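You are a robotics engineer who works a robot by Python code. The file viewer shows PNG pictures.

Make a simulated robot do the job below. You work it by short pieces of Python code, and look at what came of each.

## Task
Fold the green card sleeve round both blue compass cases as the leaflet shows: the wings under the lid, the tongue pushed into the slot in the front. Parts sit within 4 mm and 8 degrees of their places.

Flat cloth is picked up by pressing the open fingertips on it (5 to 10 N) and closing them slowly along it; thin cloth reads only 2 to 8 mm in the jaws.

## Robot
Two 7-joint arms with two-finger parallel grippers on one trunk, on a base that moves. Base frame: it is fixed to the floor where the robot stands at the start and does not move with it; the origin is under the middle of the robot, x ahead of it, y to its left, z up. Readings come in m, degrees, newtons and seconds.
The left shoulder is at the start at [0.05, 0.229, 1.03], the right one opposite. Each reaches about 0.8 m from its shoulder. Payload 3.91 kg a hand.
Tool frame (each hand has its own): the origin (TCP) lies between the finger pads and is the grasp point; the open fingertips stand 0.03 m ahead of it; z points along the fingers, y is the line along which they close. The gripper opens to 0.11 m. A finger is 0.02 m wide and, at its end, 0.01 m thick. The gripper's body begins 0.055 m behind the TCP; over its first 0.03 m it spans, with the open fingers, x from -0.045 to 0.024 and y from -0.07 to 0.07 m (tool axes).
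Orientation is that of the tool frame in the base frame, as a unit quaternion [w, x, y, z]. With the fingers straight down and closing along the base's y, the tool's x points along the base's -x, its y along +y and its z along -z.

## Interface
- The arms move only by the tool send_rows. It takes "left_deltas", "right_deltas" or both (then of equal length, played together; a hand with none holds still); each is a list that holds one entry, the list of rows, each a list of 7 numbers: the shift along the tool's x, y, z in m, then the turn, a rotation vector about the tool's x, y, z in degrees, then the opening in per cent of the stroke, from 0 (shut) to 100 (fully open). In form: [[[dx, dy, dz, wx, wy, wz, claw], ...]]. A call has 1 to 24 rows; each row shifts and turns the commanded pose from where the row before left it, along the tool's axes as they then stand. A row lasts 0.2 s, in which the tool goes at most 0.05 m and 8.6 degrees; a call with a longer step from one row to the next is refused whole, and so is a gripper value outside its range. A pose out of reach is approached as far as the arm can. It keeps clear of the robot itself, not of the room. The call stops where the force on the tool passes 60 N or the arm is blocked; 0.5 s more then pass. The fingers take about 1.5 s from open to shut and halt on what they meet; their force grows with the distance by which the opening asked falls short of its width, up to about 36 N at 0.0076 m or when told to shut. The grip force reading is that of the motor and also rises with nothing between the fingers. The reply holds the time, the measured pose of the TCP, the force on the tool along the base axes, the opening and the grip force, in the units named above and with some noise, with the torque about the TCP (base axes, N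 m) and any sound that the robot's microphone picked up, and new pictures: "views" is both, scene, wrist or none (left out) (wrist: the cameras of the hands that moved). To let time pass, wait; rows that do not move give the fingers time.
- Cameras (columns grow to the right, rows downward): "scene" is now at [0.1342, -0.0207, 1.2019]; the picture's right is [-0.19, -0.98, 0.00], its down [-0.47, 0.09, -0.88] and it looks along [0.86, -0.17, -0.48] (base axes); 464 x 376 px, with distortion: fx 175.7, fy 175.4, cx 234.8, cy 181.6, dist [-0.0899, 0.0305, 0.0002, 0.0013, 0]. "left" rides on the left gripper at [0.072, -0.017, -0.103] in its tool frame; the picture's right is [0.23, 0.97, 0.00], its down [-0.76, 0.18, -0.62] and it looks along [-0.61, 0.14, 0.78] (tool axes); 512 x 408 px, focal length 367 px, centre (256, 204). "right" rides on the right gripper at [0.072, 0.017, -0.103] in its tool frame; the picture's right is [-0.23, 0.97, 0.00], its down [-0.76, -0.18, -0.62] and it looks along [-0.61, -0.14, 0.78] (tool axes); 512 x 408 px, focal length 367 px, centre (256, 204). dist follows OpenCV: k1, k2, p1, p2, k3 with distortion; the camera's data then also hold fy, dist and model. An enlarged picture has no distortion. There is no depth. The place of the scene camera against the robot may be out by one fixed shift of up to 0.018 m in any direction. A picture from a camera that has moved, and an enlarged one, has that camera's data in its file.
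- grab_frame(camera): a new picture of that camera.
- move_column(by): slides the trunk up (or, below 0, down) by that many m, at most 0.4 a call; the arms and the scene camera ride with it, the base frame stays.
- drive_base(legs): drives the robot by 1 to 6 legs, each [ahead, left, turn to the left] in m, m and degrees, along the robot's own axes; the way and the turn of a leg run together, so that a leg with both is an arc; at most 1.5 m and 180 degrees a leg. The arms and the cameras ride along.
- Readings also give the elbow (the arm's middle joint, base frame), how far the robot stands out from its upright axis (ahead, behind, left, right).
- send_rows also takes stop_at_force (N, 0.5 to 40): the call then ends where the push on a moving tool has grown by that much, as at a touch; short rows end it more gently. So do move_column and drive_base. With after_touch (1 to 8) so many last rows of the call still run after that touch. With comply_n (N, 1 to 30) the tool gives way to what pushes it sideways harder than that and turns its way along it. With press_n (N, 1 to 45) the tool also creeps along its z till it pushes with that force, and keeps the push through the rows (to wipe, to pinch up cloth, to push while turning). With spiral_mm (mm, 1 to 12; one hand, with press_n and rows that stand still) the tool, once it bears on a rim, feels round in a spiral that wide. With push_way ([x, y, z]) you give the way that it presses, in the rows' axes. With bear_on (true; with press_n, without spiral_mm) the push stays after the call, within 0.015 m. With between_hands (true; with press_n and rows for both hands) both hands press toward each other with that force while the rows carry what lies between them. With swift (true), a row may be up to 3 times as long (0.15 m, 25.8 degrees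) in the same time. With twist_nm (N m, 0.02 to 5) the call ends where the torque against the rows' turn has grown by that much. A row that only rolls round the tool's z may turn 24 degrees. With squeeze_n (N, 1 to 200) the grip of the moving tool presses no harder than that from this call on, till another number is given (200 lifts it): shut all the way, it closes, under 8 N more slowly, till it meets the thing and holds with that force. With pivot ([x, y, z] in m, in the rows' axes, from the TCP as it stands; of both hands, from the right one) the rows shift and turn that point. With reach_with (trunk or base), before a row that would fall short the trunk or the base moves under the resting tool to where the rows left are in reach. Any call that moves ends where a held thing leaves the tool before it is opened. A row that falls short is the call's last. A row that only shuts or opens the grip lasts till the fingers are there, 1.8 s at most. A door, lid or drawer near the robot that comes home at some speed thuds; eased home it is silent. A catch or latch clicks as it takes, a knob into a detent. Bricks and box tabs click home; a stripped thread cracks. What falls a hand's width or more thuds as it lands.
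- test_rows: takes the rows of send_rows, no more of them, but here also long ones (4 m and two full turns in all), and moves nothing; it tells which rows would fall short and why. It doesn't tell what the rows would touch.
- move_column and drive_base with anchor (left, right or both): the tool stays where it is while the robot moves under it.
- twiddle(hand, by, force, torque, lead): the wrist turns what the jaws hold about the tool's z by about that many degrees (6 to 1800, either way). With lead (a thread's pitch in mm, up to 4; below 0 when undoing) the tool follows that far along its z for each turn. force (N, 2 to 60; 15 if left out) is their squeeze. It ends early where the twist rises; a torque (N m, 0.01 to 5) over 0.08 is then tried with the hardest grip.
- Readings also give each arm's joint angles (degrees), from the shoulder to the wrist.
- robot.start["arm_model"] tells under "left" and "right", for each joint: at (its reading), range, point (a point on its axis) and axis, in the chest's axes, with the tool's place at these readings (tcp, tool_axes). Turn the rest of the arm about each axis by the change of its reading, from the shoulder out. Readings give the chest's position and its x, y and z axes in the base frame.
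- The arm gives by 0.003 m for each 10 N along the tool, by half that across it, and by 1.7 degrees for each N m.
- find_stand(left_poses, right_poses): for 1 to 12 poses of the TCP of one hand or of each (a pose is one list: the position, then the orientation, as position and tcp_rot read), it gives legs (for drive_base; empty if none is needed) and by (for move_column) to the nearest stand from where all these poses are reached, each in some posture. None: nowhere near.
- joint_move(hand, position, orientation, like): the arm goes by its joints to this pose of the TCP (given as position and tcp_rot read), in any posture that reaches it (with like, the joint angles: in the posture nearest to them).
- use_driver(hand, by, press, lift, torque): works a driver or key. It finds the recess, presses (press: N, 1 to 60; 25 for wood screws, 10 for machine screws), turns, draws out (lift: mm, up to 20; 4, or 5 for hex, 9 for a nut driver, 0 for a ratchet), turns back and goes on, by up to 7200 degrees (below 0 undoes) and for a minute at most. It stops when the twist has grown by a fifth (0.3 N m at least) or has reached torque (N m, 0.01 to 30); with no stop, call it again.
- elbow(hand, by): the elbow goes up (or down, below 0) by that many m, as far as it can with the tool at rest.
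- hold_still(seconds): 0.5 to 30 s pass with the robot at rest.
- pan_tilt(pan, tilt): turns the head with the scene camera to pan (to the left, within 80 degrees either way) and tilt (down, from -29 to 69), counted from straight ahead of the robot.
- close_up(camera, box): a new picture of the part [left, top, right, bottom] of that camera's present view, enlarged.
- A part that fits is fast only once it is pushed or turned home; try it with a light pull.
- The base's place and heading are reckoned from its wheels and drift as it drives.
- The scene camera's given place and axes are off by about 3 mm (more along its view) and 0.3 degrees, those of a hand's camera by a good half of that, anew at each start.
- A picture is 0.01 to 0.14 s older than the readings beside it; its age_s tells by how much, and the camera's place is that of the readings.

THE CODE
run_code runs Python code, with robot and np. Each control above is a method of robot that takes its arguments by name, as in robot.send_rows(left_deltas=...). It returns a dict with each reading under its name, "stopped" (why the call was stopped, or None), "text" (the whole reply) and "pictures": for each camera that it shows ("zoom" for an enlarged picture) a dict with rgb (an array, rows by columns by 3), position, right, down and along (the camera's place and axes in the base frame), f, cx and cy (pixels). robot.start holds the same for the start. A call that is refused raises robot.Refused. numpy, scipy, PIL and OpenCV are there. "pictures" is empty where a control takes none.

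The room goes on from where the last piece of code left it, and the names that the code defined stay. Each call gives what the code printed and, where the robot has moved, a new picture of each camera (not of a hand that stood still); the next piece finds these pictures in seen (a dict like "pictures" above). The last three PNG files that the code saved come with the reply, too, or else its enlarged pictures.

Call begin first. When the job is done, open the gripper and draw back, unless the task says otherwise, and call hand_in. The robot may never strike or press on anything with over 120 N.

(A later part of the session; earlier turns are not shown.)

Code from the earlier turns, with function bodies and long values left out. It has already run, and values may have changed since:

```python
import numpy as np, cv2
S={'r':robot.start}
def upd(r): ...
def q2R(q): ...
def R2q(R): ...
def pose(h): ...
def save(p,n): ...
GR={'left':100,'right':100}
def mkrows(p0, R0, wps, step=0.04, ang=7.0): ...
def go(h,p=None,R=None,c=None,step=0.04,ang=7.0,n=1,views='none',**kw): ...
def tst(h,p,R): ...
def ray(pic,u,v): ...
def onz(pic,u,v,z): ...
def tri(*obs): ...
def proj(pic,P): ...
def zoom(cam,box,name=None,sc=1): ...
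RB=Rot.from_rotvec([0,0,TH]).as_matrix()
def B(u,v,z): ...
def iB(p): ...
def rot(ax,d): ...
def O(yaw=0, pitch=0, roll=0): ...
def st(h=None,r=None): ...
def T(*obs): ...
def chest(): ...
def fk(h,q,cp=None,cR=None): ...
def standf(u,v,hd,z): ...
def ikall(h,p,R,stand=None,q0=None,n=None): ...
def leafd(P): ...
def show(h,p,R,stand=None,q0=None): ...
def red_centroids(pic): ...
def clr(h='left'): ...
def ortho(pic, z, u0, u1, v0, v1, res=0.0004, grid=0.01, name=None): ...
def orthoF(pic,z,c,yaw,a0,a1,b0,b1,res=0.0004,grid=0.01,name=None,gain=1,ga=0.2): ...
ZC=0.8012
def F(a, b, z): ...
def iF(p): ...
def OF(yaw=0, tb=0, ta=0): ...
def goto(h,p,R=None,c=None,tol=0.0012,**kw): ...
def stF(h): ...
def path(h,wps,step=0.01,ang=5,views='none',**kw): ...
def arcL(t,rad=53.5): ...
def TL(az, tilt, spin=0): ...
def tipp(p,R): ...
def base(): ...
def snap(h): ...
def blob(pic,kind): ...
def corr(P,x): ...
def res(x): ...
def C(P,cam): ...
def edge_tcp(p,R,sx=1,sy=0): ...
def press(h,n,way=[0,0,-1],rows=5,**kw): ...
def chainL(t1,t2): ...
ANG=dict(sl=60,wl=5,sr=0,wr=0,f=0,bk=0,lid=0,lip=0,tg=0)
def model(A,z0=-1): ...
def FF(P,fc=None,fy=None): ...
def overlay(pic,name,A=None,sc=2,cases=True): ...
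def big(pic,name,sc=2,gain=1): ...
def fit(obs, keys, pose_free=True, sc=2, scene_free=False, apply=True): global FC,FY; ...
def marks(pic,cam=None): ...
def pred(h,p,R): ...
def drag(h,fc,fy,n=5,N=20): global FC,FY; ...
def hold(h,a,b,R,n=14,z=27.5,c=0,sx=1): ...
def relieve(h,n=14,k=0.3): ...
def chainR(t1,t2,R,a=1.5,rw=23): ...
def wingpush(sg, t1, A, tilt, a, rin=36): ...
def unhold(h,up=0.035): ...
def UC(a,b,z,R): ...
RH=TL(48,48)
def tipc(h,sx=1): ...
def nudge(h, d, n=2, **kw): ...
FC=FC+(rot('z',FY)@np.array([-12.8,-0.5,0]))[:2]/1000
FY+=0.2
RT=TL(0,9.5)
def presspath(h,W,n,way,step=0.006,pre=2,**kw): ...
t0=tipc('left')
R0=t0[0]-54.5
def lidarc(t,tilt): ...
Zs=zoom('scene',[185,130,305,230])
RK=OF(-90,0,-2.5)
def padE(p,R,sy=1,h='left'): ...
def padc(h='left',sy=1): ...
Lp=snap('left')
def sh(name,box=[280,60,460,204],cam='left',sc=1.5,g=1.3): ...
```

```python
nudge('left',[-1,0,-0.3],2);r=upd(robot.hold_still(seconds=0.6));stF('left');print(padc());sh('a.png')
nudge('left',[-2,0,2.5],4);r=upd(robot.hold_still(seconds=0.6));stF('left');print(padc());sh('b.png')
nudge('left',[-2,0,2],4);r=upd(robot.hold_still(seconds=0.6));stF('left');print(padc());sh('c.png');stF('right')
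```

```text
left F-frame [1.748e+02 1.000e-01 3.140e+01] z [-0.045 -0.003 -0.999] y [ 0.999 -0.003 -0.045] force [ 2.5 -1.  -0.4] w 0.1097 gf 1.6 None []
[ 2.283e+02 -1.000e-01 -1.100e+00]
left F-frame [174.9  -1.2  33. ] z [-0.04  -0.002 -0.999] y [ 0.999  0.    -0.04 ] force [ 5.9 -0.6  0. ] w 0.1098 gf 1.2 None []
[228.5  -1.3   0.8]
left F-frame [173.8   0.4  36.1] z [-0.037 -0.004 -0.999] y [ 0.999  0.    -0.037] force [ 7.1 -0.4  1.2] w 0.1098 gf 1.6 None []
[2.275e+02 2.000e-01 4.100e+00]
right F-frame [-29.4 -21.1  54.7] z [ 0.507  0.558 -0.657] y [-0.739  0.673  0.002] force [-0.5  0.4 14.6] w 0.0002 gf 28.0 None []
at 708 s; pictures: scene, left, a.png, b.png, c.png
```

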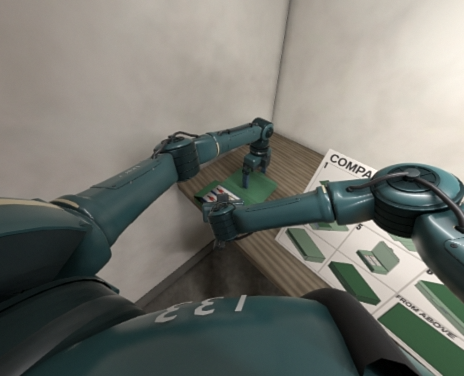

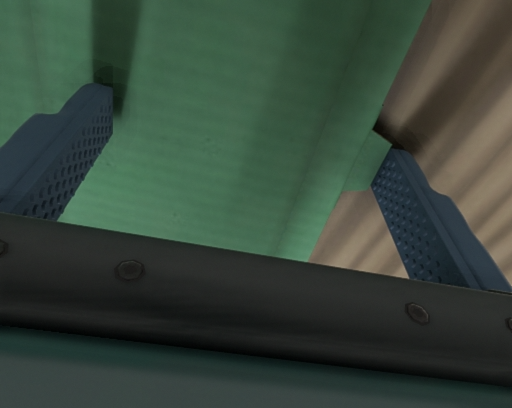

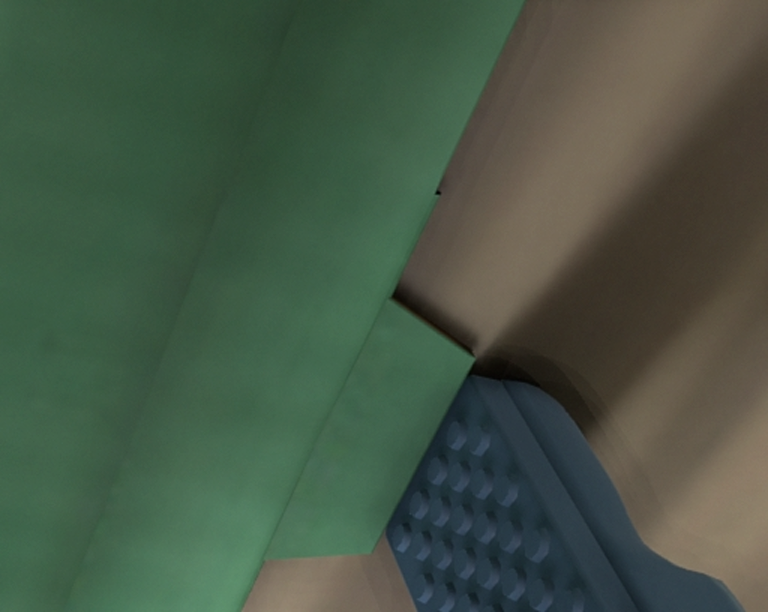

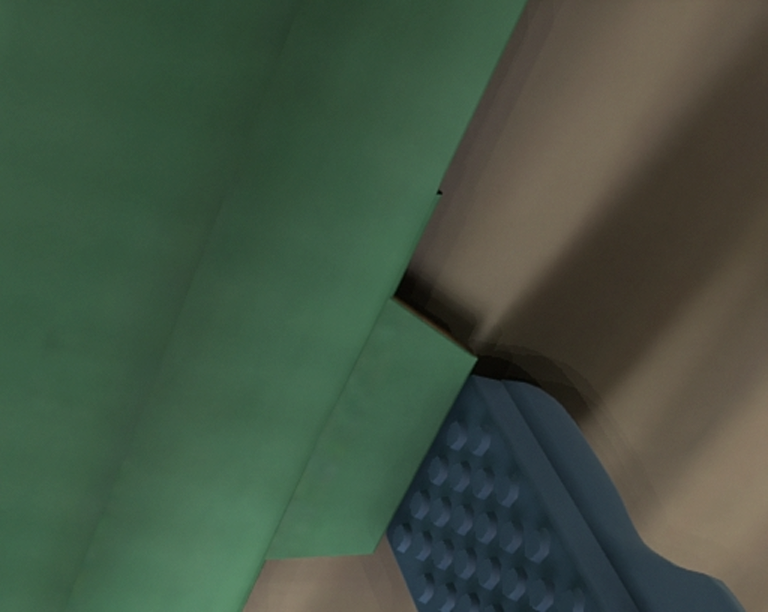

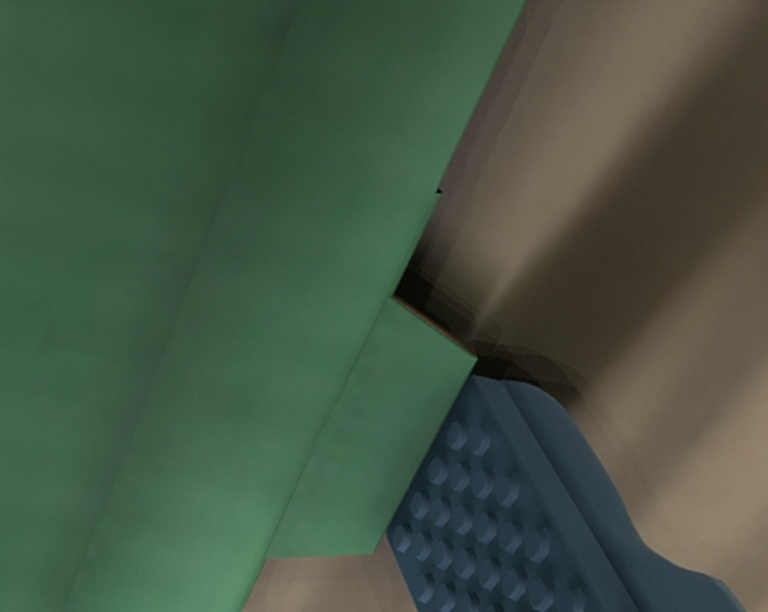

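```python
TH_=1.7;RR=173.5
def arcstep(t1,dr=0,n=6,h='left'):
    global TH_,RR
    R=pose(h)[1];RF=RB@rot('z',FY);ts=np.radians(np.linspace(TH_,t1,n+1));rs=np.linspace(RR,RR+dr,n+1)
    P=np.stack([rs*np.cos(ts),0*ts,rs*np.sin(ts)],1)/1000
    rows=[[*map(float,R.T@RF@d),0,0,0,GR[h]] for d in np.diff(P,axis=0)]
    r=upd(robot.send_rows(**{h+'_deltas':[rows]}));TH_=t1;RR+=dr
    r=upd(robot.hold_still(seconds=0.5));f=np.array(r[h+'_mean force'])@RF;t=np.radians(t1)
    print(t1,'pad',padc(),'radial',round(f[0]*np.cos(t)+f[2]*np.sin(t),1),'tang',round(-f[0]*np.sin(t)+f[2]*np.cos(t),1),r['stopped']);return f[0]*np.cos(t)+f[2]*np.sin(t)
fr=arcstep(8,0.5);sh('a.png')
if fr>2: fr=arcstep(15,0 if fr>4 else -1);sh('b.png')
if fr>2: fr=arcstep(24,0 if fr>4 else -1.5);sh('c.png')
```

```text
8 pad [224.6  -0.3  22.3] radial -0.0 tang -0.1 None
at 710 s; pictures: scene, left, a.png
```

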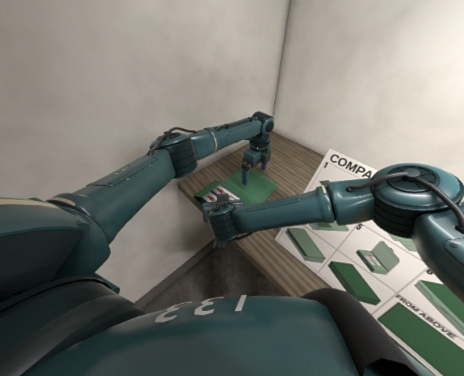

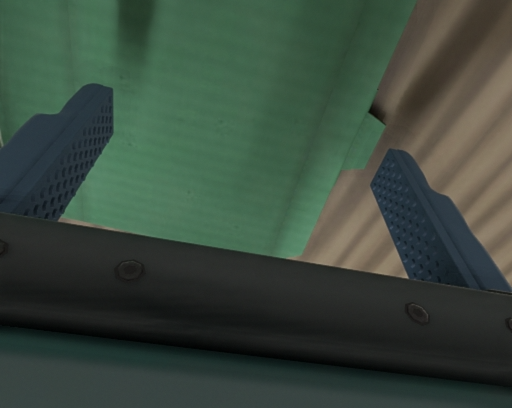

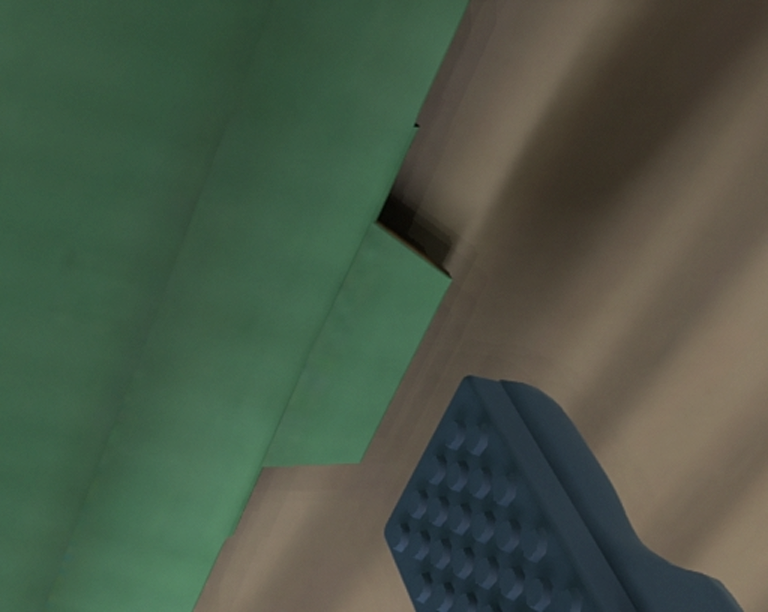

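```python
Z1_=C(zoom('left',[280,60,460,204]),'left')
r=go('left',F(185,60,50),OF(-90,0,-2.5));
Lp=snap('left');Z2_=C(zoom('left',[270,140,440,276]),'left');overlay(Z2_,'a.png');overlay(Z1_,'b.png')
Zs=zoom('scene',[240,160,290,200]);overlay(C(Zs,'scene'),'c.png');
```

```text
left p [0.7511 0.5655 0.8508] z [-0.042 -0.002 -0.999] y [ 0.995  0.086 -0.042] F [-1.2 -1.1  1. ] w 0.1095 gf 0.0 el [0.49 0.44 1.1 ] j [  79   -1  -74    3   73  -82 -106] stop None t 711.3
at 712 s; pictures: scene, left, a.png, b.png, c.png
```

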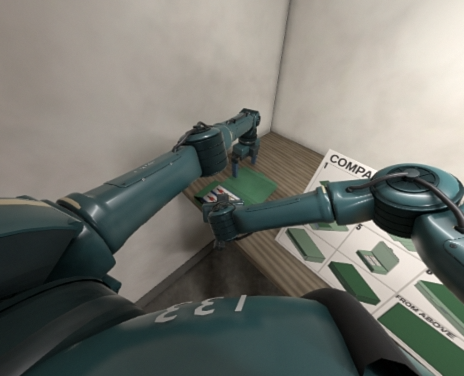

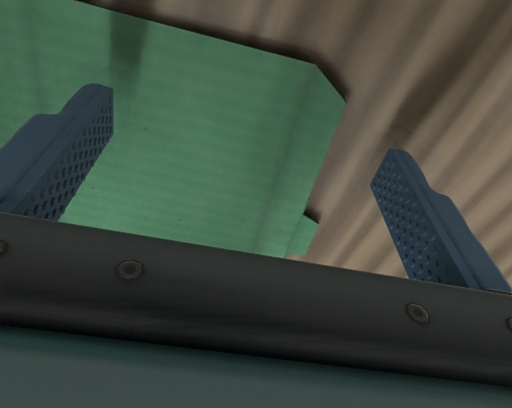

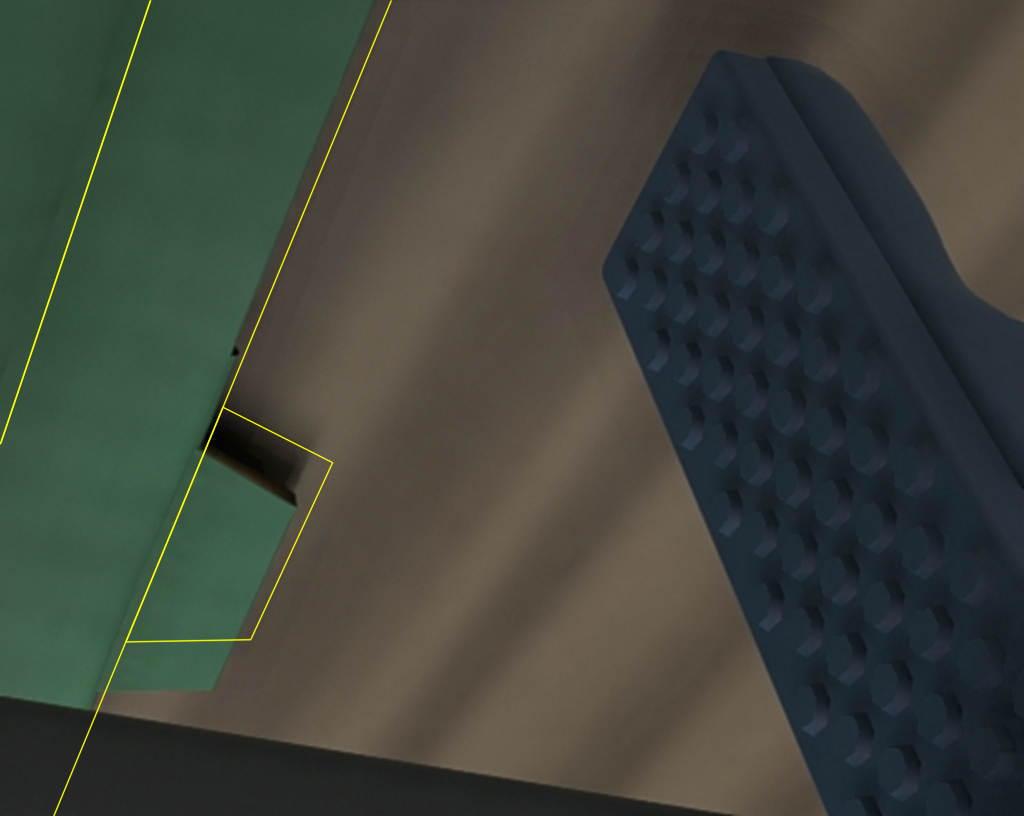

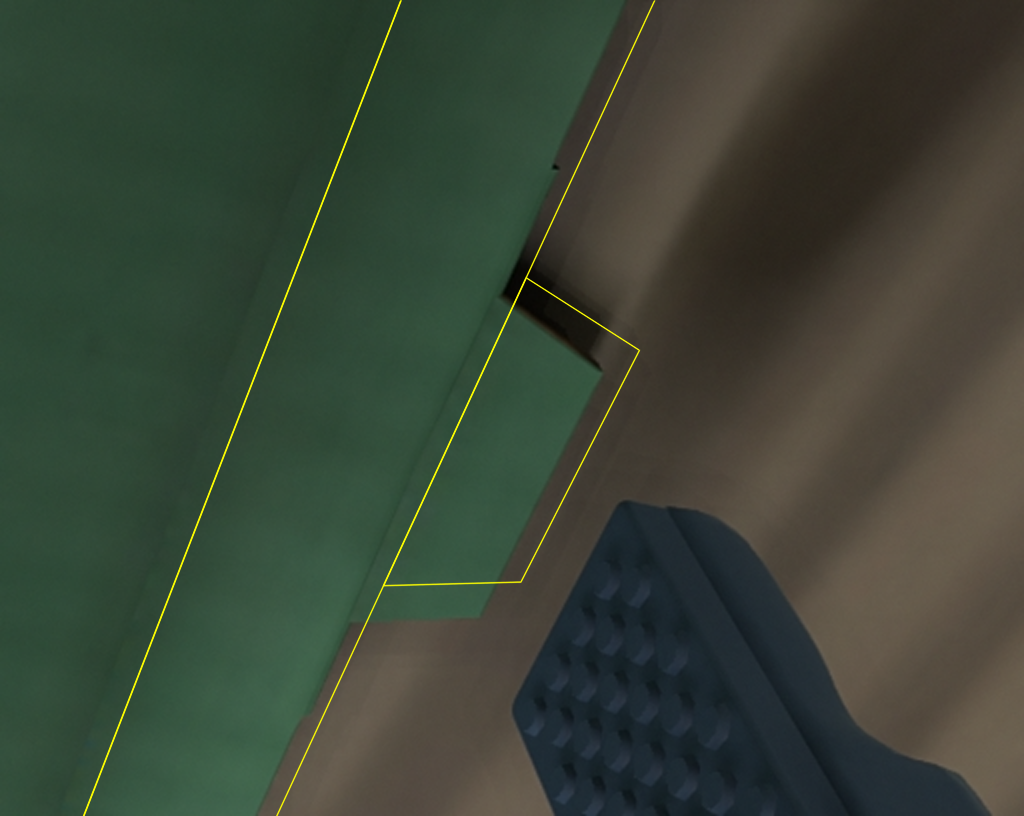

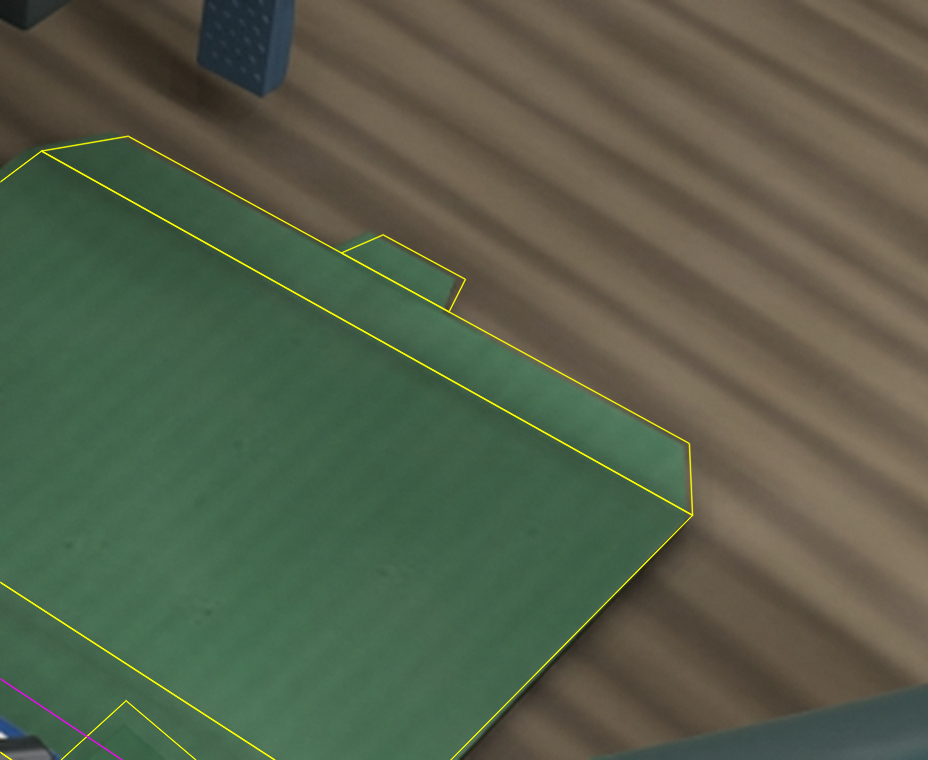

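```python
import inspect
stF('left');stF('right');st()
p=snap('left');big(p,'a.png',2,1.2)
z=zoom('scene',[165,110,325,240],'b.png',1.5)
pr=snap('right');big(pr,'c.png',2,1.2)
```

```text
left F-frame [182.5  59.5  49.7] z [-0.042  0.002 -0.999] y [ 0.999 -0.002 -0.042] force [-0.3 -0.5  0.8] w 0.1095 gf 0.1 None []
right F-frame [-29.3 -21.1  54.7] z [ 0.508  0.557 -0.657] y [-0.739  0.674 -0.   ] force [-0.7  0.1 14.1] w 0.0002 gf 28.2 None []
left p [0.7512 0.5654 0.8509] z [-0.042 -0.002 -0.999] y [ 0.995  0.086 -0.042] F [-0.2 -0.5  0.8] w 0.1095 gf 0.1 el [0.49 0.44 1.1 ] j [  79   -1  -74    3   73  -82 -106] stop None t 711.8
right p [0.5473 0.4663 0.8559] z [ 0.456  0.6   -0.657] y [-0.796  0.606 -0.   ] F [-0.7  0.1 14.1] w 0.0002 gf 28.2 el [0.61 0.14 1.12] j [  85  -16 -118   87 -149   63  -76] stop None t 711.8
at 713 s; pictures: scene, a.png, b.png, c.png
```

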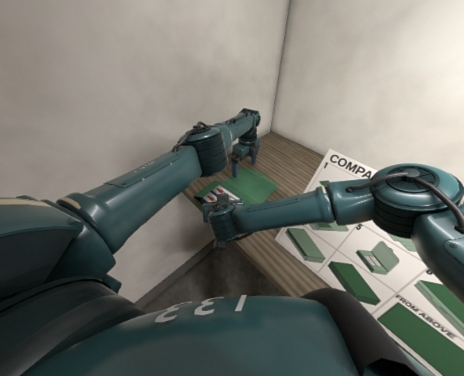

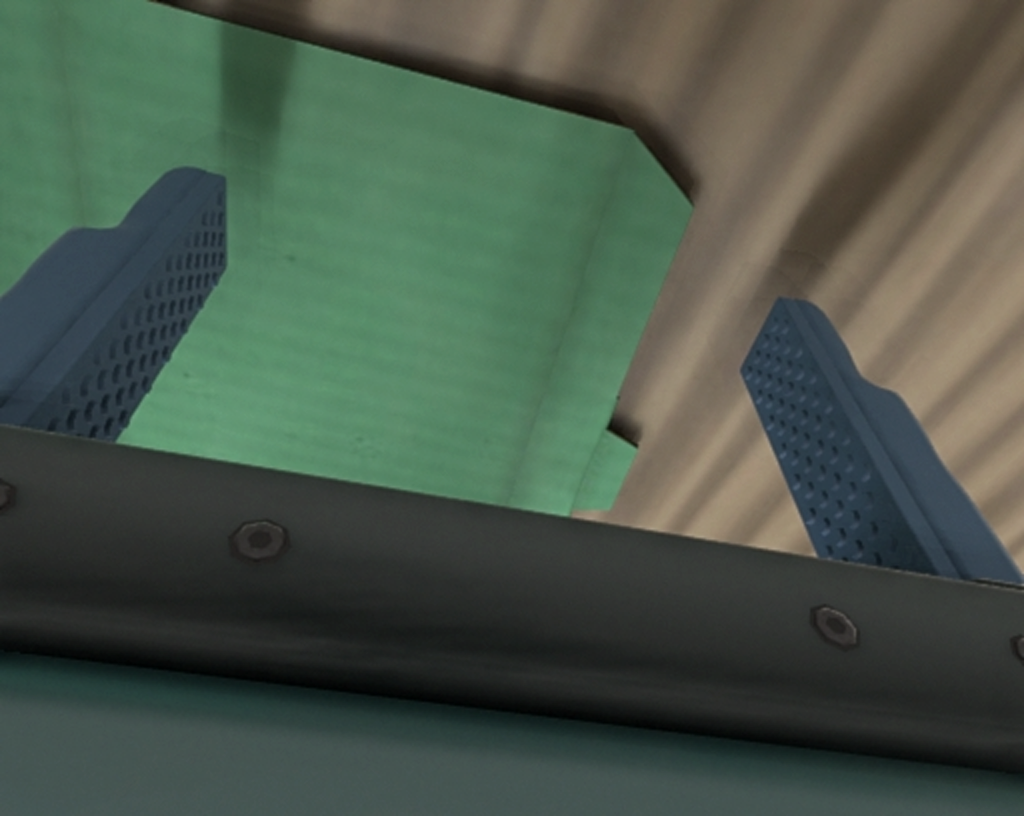

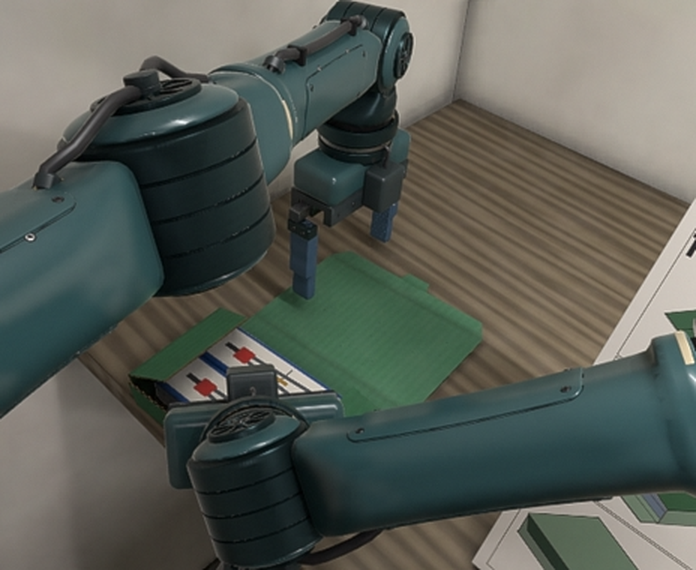

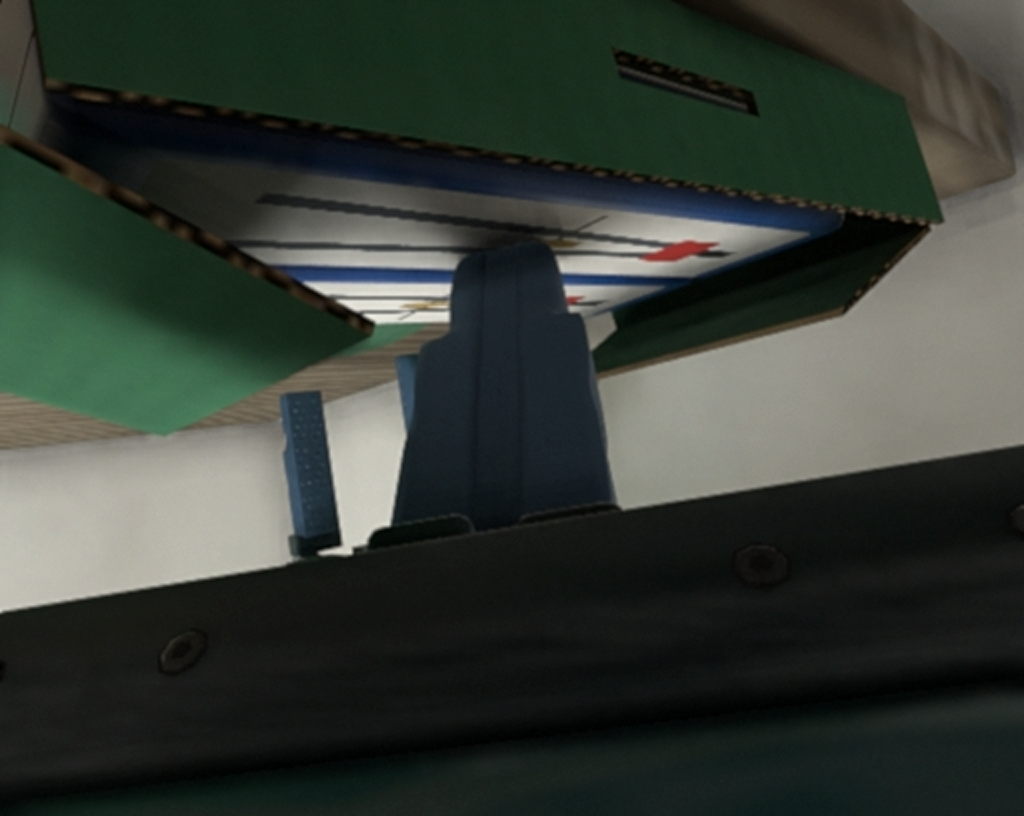

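```python
P_a=p
RK=OF(-90,0,-2.5)
tp=padE(F(232,-32,20),RK)
pred('left',tp,RK)
go('left',tp,RK,step=0.015);stF('left');clr('left');print(padc())
P_b=snap('left');big(P_b,'a.png',2,1.2)
overlay(C(P_b,'left'),'b.png')
```

```text
pred [(-115, [0.48, 0.48, 1.13], 0.18, 38), (-100, [0.47, 0.49, 1.11], 0.18, 38), (-85, [0.47, 0.49, 1.09], 0.18, 38), (-70, [0.46, 0.48, 1.07], 0.18, 38)]
left p [0.7566 0.4744 0.8552] z [-0.04   0.    -0.999] y [ 0.995  0.086 -0.04 ] F [0.4 0.7 0.3] w 0.1095 gf 0.1 el [0.47 0.48 1.07] j [ 74   8 -75  39  70 -88 -80] stop None t 714.8
left F-frame [179.8 -31.6  54. ] z [-0.04   0.004 -0.999] y [ 0.999 -0.002 -0.04 ] force [0.5 0.6 0.3] w 0.1095 gf 0.1 None []
leaf clearance 0.185 max v 0.495
[233.3 -31.6  21.8]
at 715 s; pictures: scene, left, a.png, b.png
```

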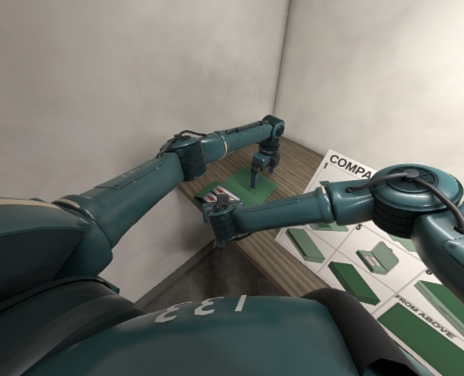

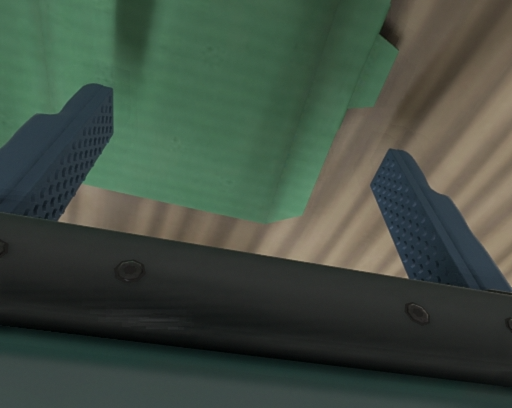

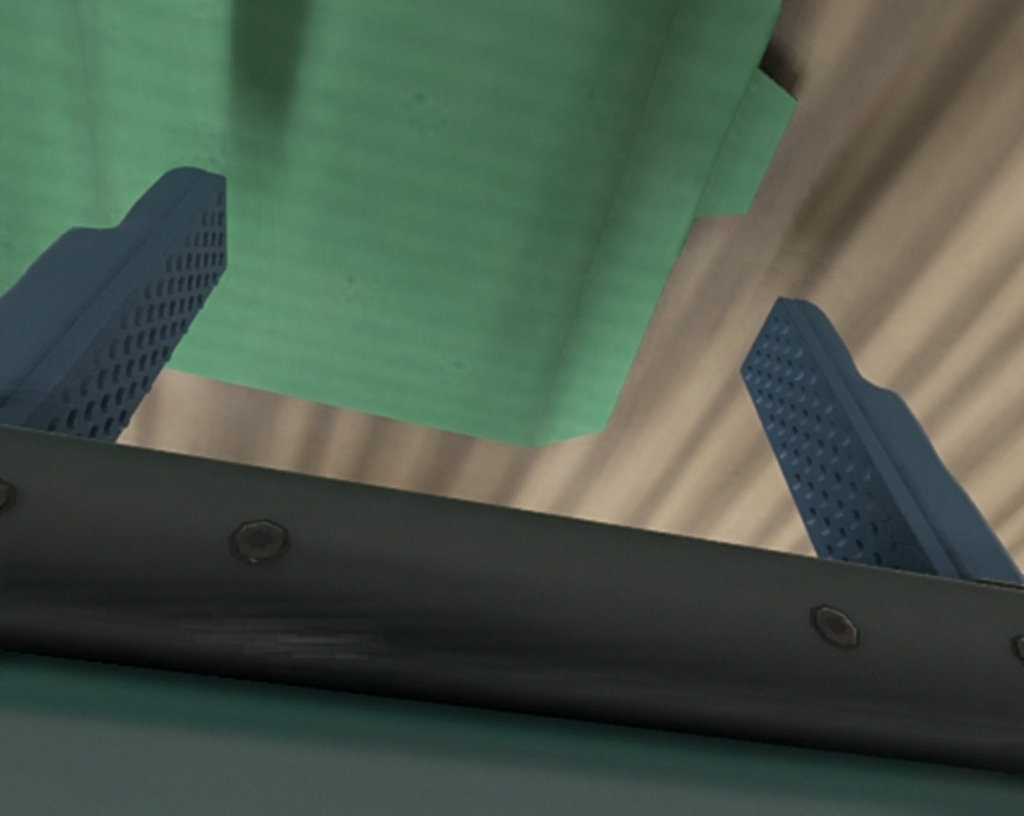

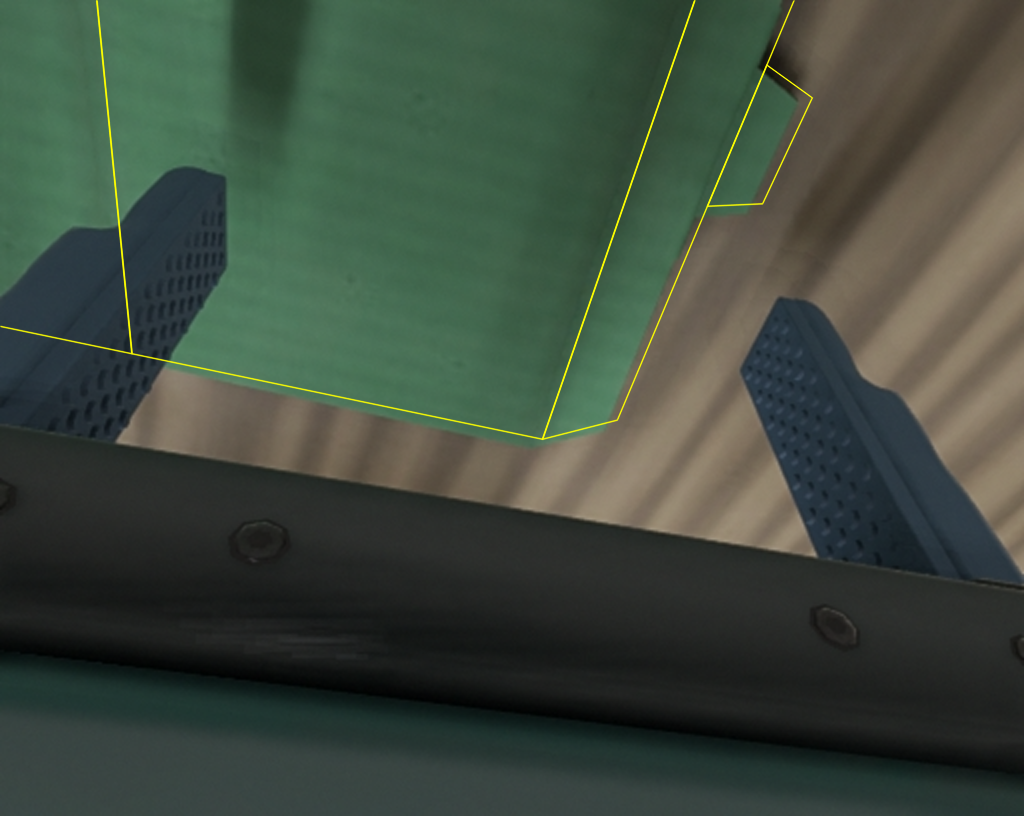

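```python
obs=[(P_a,'left','lip',3,634,129),(P_a,'left','lip',2,693,207),(P_a,'left','tg',3,610,429),(P_a,'left','tg',2,637,446),(P_a,'left','tg',1,611,510),
(P_b,'left','tg',3,758,68),(P_b,'left','tg',2,797,101),(P_b,'left','tg',1,747,213),(P_b,'left','tg',0,696,217),(P_b,'left','lip',1,605,431),(P_b,'left','lip',0,533,447)]
fit(obs,['bk'],apply=False)
for (u1,v1,u2,v2) in [(610,429,758,68),(637,446,797,101),(611,510,747,213)]:
    try:
        t=tri([(C(P_a,'left'),u1/2,v1/2),(C(P_b,'left'),u2/2,v2/2)])
        print(iF(t[0] if isinstance(t,tuple) else t).round(1))
    except Exception as e: print(e)
```

```text
FC [571.7 489.3] FY 4.88 {'bk': 1.6} res mm [-0.4 -0.9  0.4 -0.7 -1.9 -0.4  0.8  0.3  0.4 -1.1 -0.5  0.9  1.   1.2
  1.1  0.3 -0.1 -0.2  0.1  0.1 -0.9  0.6]
not enough values to unpack (expected 3, got 2)
not enough values to unpack (expected 3, got 2)
not enough values to unpack (expected 3, got 2)
at 715 s; pictures: none, as the robot has not moved
```

```python
fit(obs,['bk'])
RK=OF(-90,0,-6)
pred('left',padE(F(224,-32,0),RK),RK)
go('left',padE(F(226,-32,8),RK),RK,step=0.005);print(padc())
go('left',padE(F(226,-32,-5),RK),RK,step=0.001,stop_at_force=2.5);stF('left');print(padc())
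nudge('left',[0,0,0.8]);stF('left');print(padc())
r=upd(robot.hold_still(seconds=0.6));print(np.array(r['left_mean force'])@RB@rot('z',FY))
p=snap('left');big(p,'a.png',2,1.2)
```

```text
FC [571.7 489.3] FY 4.88 {'bk': 1.6} res mm [-0.4 -0.9  0.4 -0.7 -1.9 -0.4  0.8  0.3  0.4 -1.1 -0.5  0.9  1.   1.2
  1.1  0.3 -0.1 -0.2  0.1  0.1 -0.9  0.6]
pred [(-115, [0.48, 0.47, 1.12], 0.18, 34), (-100, [0.47, 0.48, 1.1], 0.18, 34), (-85, [0.47, 0.48, 1.08], 0.18, 34), (-70, [0.47, 0.47, 1.06], 0.18, 34)]
left p [0.7475 0.4733 0.8451] z [-0.108 -0.009 -0.994] y [ 0.99   0.09  -0.108] F [ 0.2 -0.2 -0.4] w 0.1095 gf 0.1 el [0.47 0.47 1.07] j [ 74   6 -75  35  71 -90 -82] stop None t 716.1
[225.  -30.6   8.2]
left p [0.75   0.4711 0.836 ] z [-0.105 -0.008 -0.994] y [ 0.991  0.087 -0.105] F [-1.8  0.3  1.8] w 0.1094 gf 0.1 el [0.47 0.46 1.07] j [ 73   5 -75  32  71 -89 -83] stop stopped in row 11 (left hand): the force on the tool changed by as much as was asked; the commanded pose now lies on the row's line, as far along as the tool got t 718.9
left F-frame [176.1 -33.3  34.8] z [-0.105  0.001 -0.994] y [ 0.994  0.002 -0.105] force [-1.8  0.5  1.8] w 0.1094 gf 0.1 stopped in row 11 (left hand): the force on the tool changed by as much as was asked; the commanded pose now lies on the row's line, as far along as the tool got []
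[227.3 -33.1  -0.8]
left F-frame [175.7 -32.7  36.3] z [-0.105  0.001 -0.994] y [ 0.994  0.005 -0.105] force [-0.6  0.2 -0.1] w 0.1095 gf 0.0 None []
[227.  -32.4   0.7]
[-0.08721998 -0.06318762  0.51      ]
at 721 s; pictures: scene, left, a.png
```

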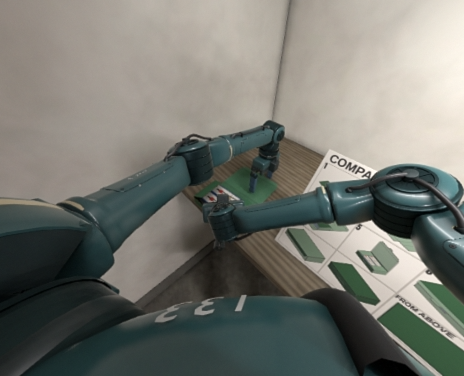

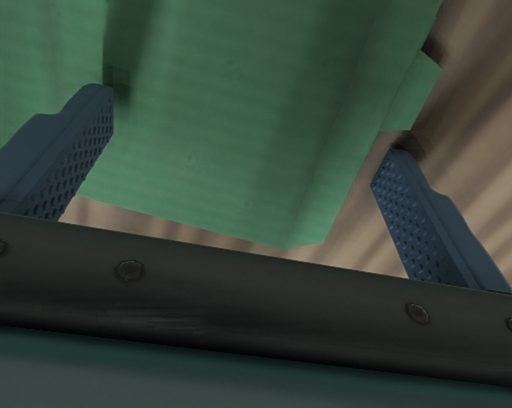

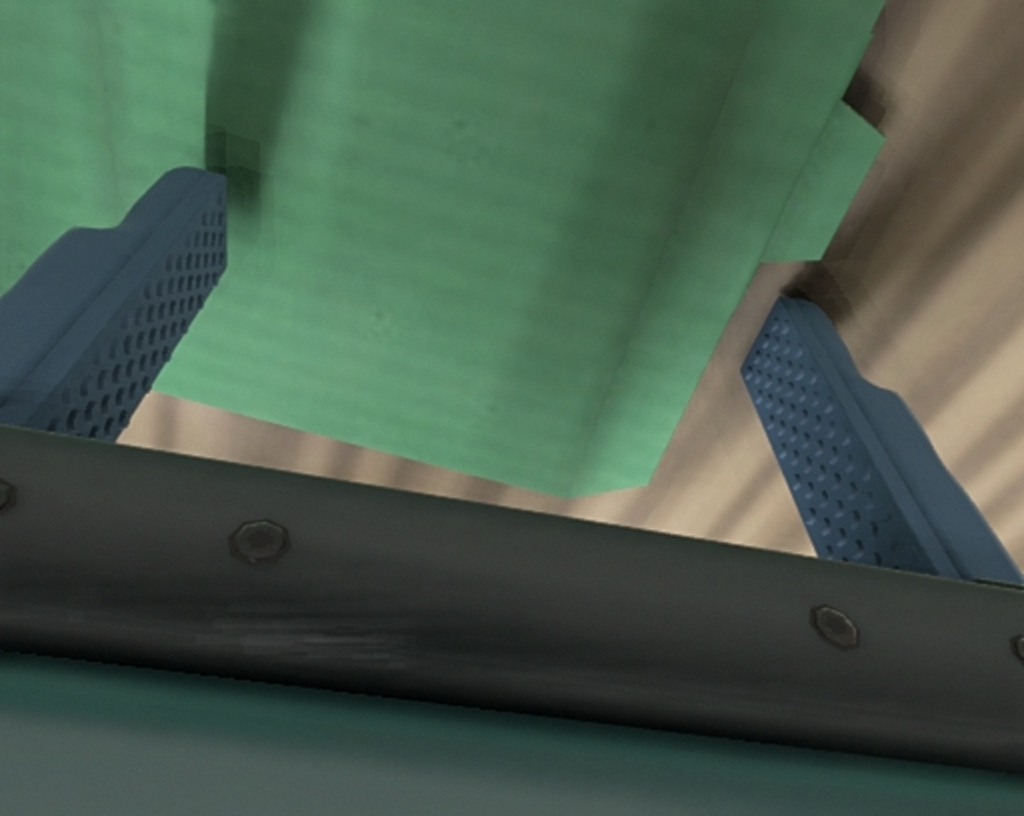

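```python
def mf(h='left',s=0.6):
    r=upd(robot.hold_still(seconds=s));f=np.array(r[h+'_mean force'])@RB@rot('z',FY);return f.round(2)
GR['left']=0
r=upd(robot.send_rows(left_deltas=[[[0,0,0,0,0,0,0]]],squeeze_n=2));stF('left');print(padc(),mf(),S['r']['left_grip_width'],S['r']['left_gripper_force'])
print(r['text'][:600])
p=snap('left');big(p,'a.png',2,1.2);stF('right')
```

```text
left F-frame [176.2 -32.7  37.8] z [-0.096 -0.004 -0.995] y [ 0.995  0.005 -0.096] force [3.4 1.3 0.6] w 0.0903 gf 1.7 None []
[218.3 -32.6   3.6] [3.46 0.69 0.2 ] 0.0903 1.9
clock: 725.7
left_position: [0.8628, 0.2018, 0.839]
left_tcp_rot: [-0.037, 0.786, 0.616, -0.031]
left_wrist_force: [3.6, 0.4, 0.6]
left_mean force: [2.75, -0.15, 0.04]
left_torque: [-0.01, -0.11, 0.0]
left_grip_width: 0.0903
left_gripper_force: 1.7
left_joint angles: [73.0, 5.4, -74.9, 33.4, 70.5, -88.6, -82.2]
left_elbow: [0.598, 0.2905, 1.0703]
right_position: [0.6694, 0.2627, 0.8559]
right_tcp_rot: [0.395, -0.263, 0.872, 0.119]
right_wrist_force: [-0.8, -0.4, 15.6]
right_mean force: [-0.2, -0.1, 13.78]
right_still pressing with: 14
right_torque: [0.11, -0.19, -0.02]
right_grip_width: 0.0002
right F-frame [-26.2 -20.8  54.7] z [ 0.506  0.556 -0.66 ] y [-0.739  0.673 -0.   ] force [ 0.4  0.5 13.8] w 0.0002 gf 28.0 None []
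at 727 s; pictures: scene, left, a.png
```

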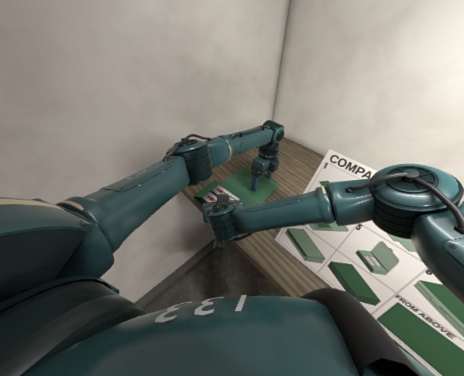

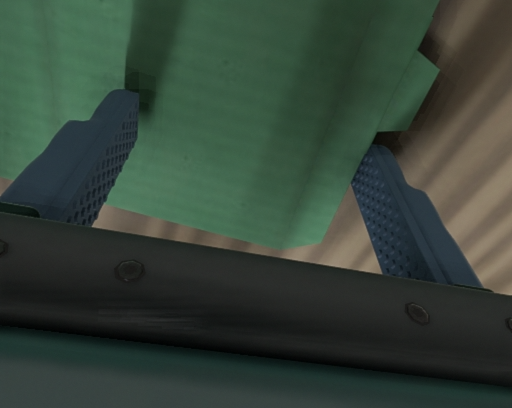

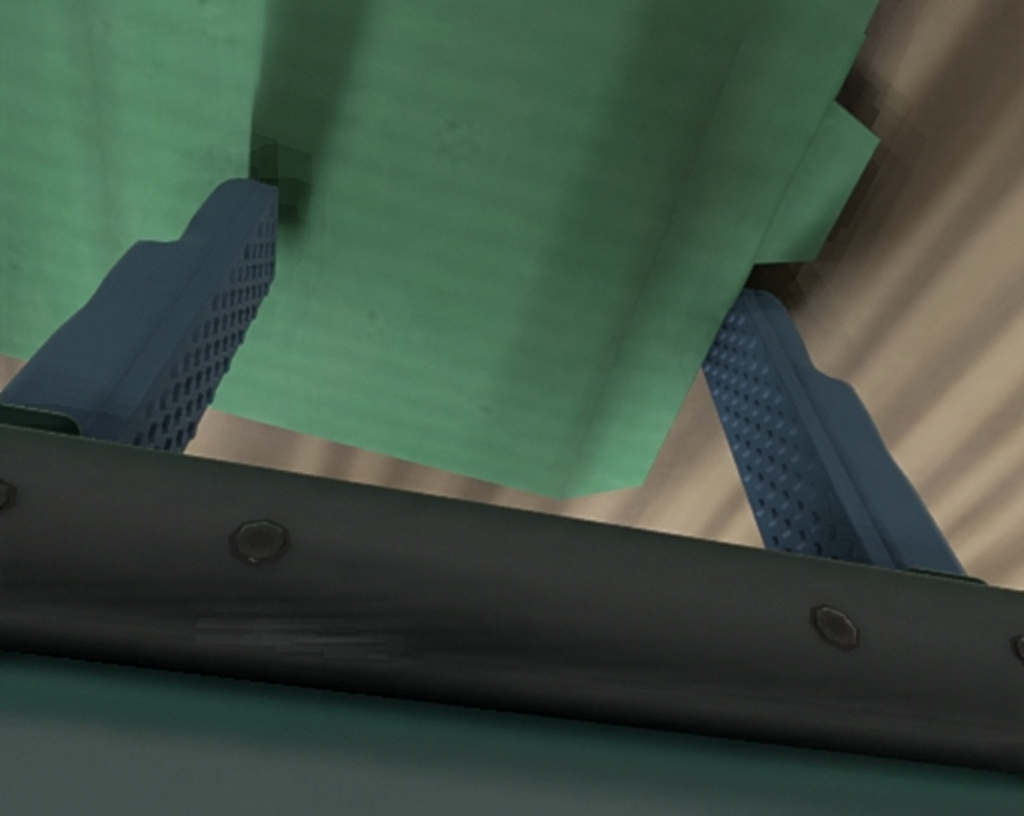

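```python
go('left',c=87);print(padc())
r=nudge('left',[0,0,-5],n=6,stop_at_force=2.5);stF('left');print(padc(),mf())
GR['left']=0
r=upd(robot.send_rows(left_deltas=[[[0,0,0,0,0,0,0]]],squeeze_n=2));print(padc(),mf(),S['r']['left_grip_width'],S['r']['left_gripper_force'])
p=snap('left');big(p,'a.png',2,1.2)
nudge('left',[2,0,1]);print(padc(),mf(),S['r']['left_grip_width'],S['r']['left_gripper_force'])
sh('b.png',[310,40,490,220])
```

```text
left p [0.7479 0.4723 0.8374] z [-0.101 -0.016 -0.995] y [ 0.991  0.087 -0.102] F [ 0.3 -0.1  0.7] w 0.0958 gf 0.1 el [0.47 0.47 1.07] j [ 73   6 -75  34  71 -89 -82] stop None t 729.8
[218.7 -32.    1.5]
left F-frame [175.8 -32.2  34.4] z [-0.102 -0.007 -0.995] y [ 0.995  0.002 -0.102] force [ 1.1 -0.   1.5] w 0.0956 gf 0.4 stopped in row 5 (left hand): the force on the tool changed by as much as was asked; the commanded pose now lies on the row's line, as far along as the tool got []
[220.3 -32.3  -0.3] [0.56 0.66 1.51]
[218.6 -33.2  -0.6] [2.87 0.1  0.52] 0.0904 1.7
[217.4 -33.3   2.5] [ 3.11  0.16 -0.37] 0.0866 2.0
at 741 s; pictures: scene, left, a.png, b.png
```

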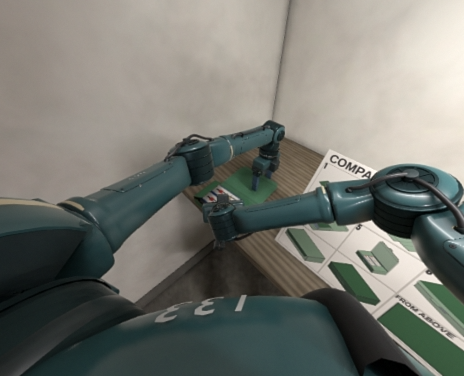

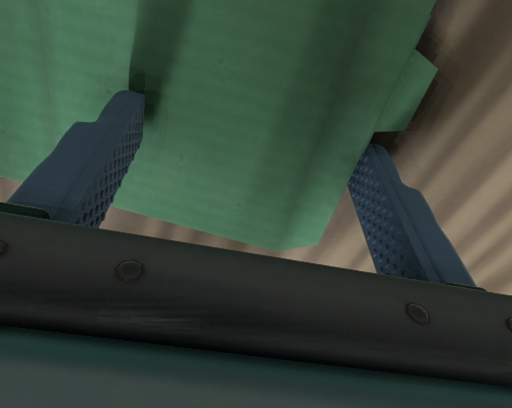

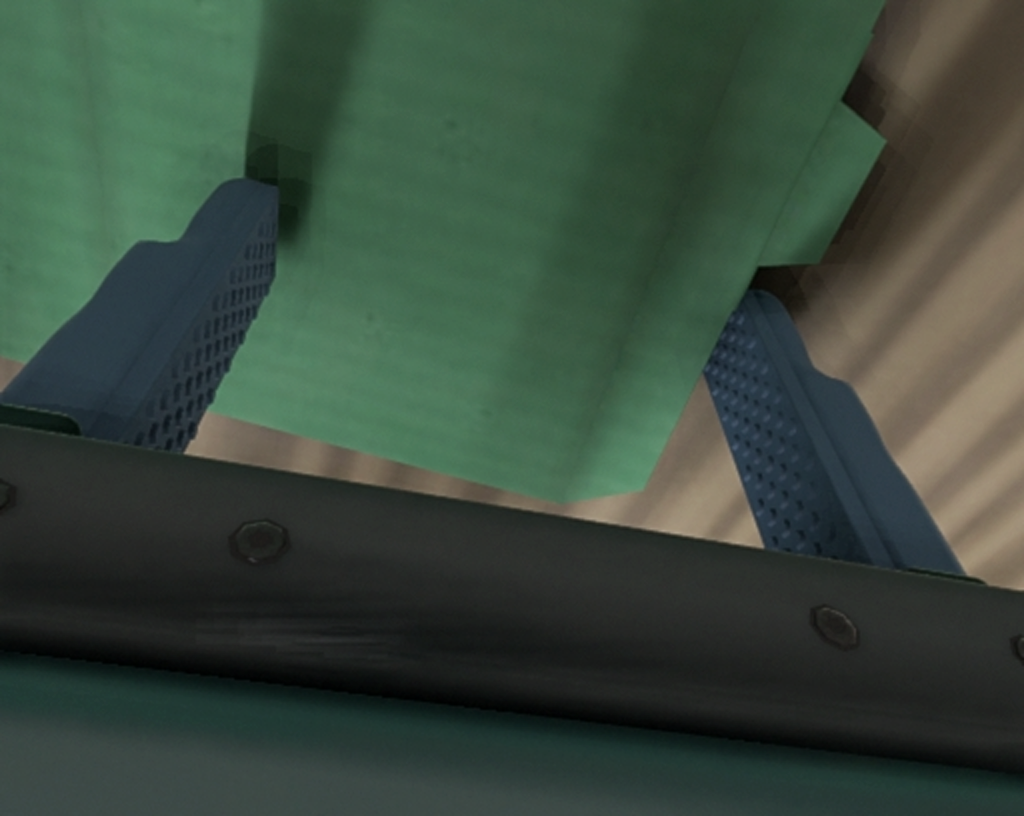

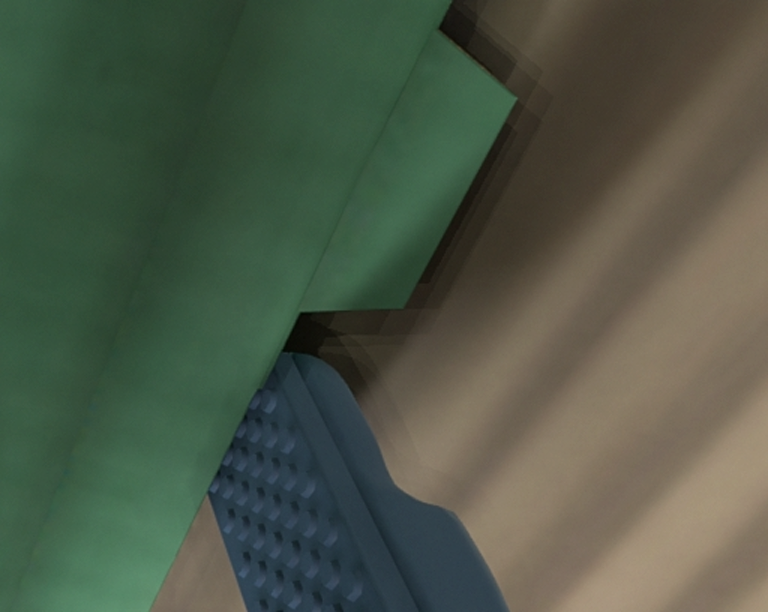

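```python
def lstep(da,dz,n=5):
    r=nudge('left',[da,0,dz],n=n);f=np.array(r['left_wrist_force'])@RB@rot('z',FY);pc=padc()
    print('pad',pc,'r',round(float(np.hypot(pc[0]-54.5,pc[2]+3)),1),'f',f.round(1),'w',r['left_grip_width'],r['left_gripper_force'],r['stopped'],r['clock']);return r
for da,dz in [(-0.5,10),(-1.5,10),(-3,10)]:
    w0=S['r']['left_grip_width'];r=lstep(da,dz)
    if r['left_grip_width']<w0-0.01: print('lost?');break
p=snap('left');big(p,'a.png',2,1.2);z=zoom('scene',[185,130,305,230],'b.png',1.5)
```

```text
pad [217.3 -33.9  12.6] r 163.5 f [ 2.5 -0.3 -0.5] w 0.0865 1.6 None 744.7
pad [212.6 -32.5  23.3] r 160.3 f [ 3.1 -0.6  0.6] w 0.0775 1.9 None 746.9
pad [209.2 -34.1  33.6] r 159.0 f [5.4 1.1 1.1] w 0.0781 2.9 None 748.2
at 750 s; pictures: scene, left, a.png, b.png
```

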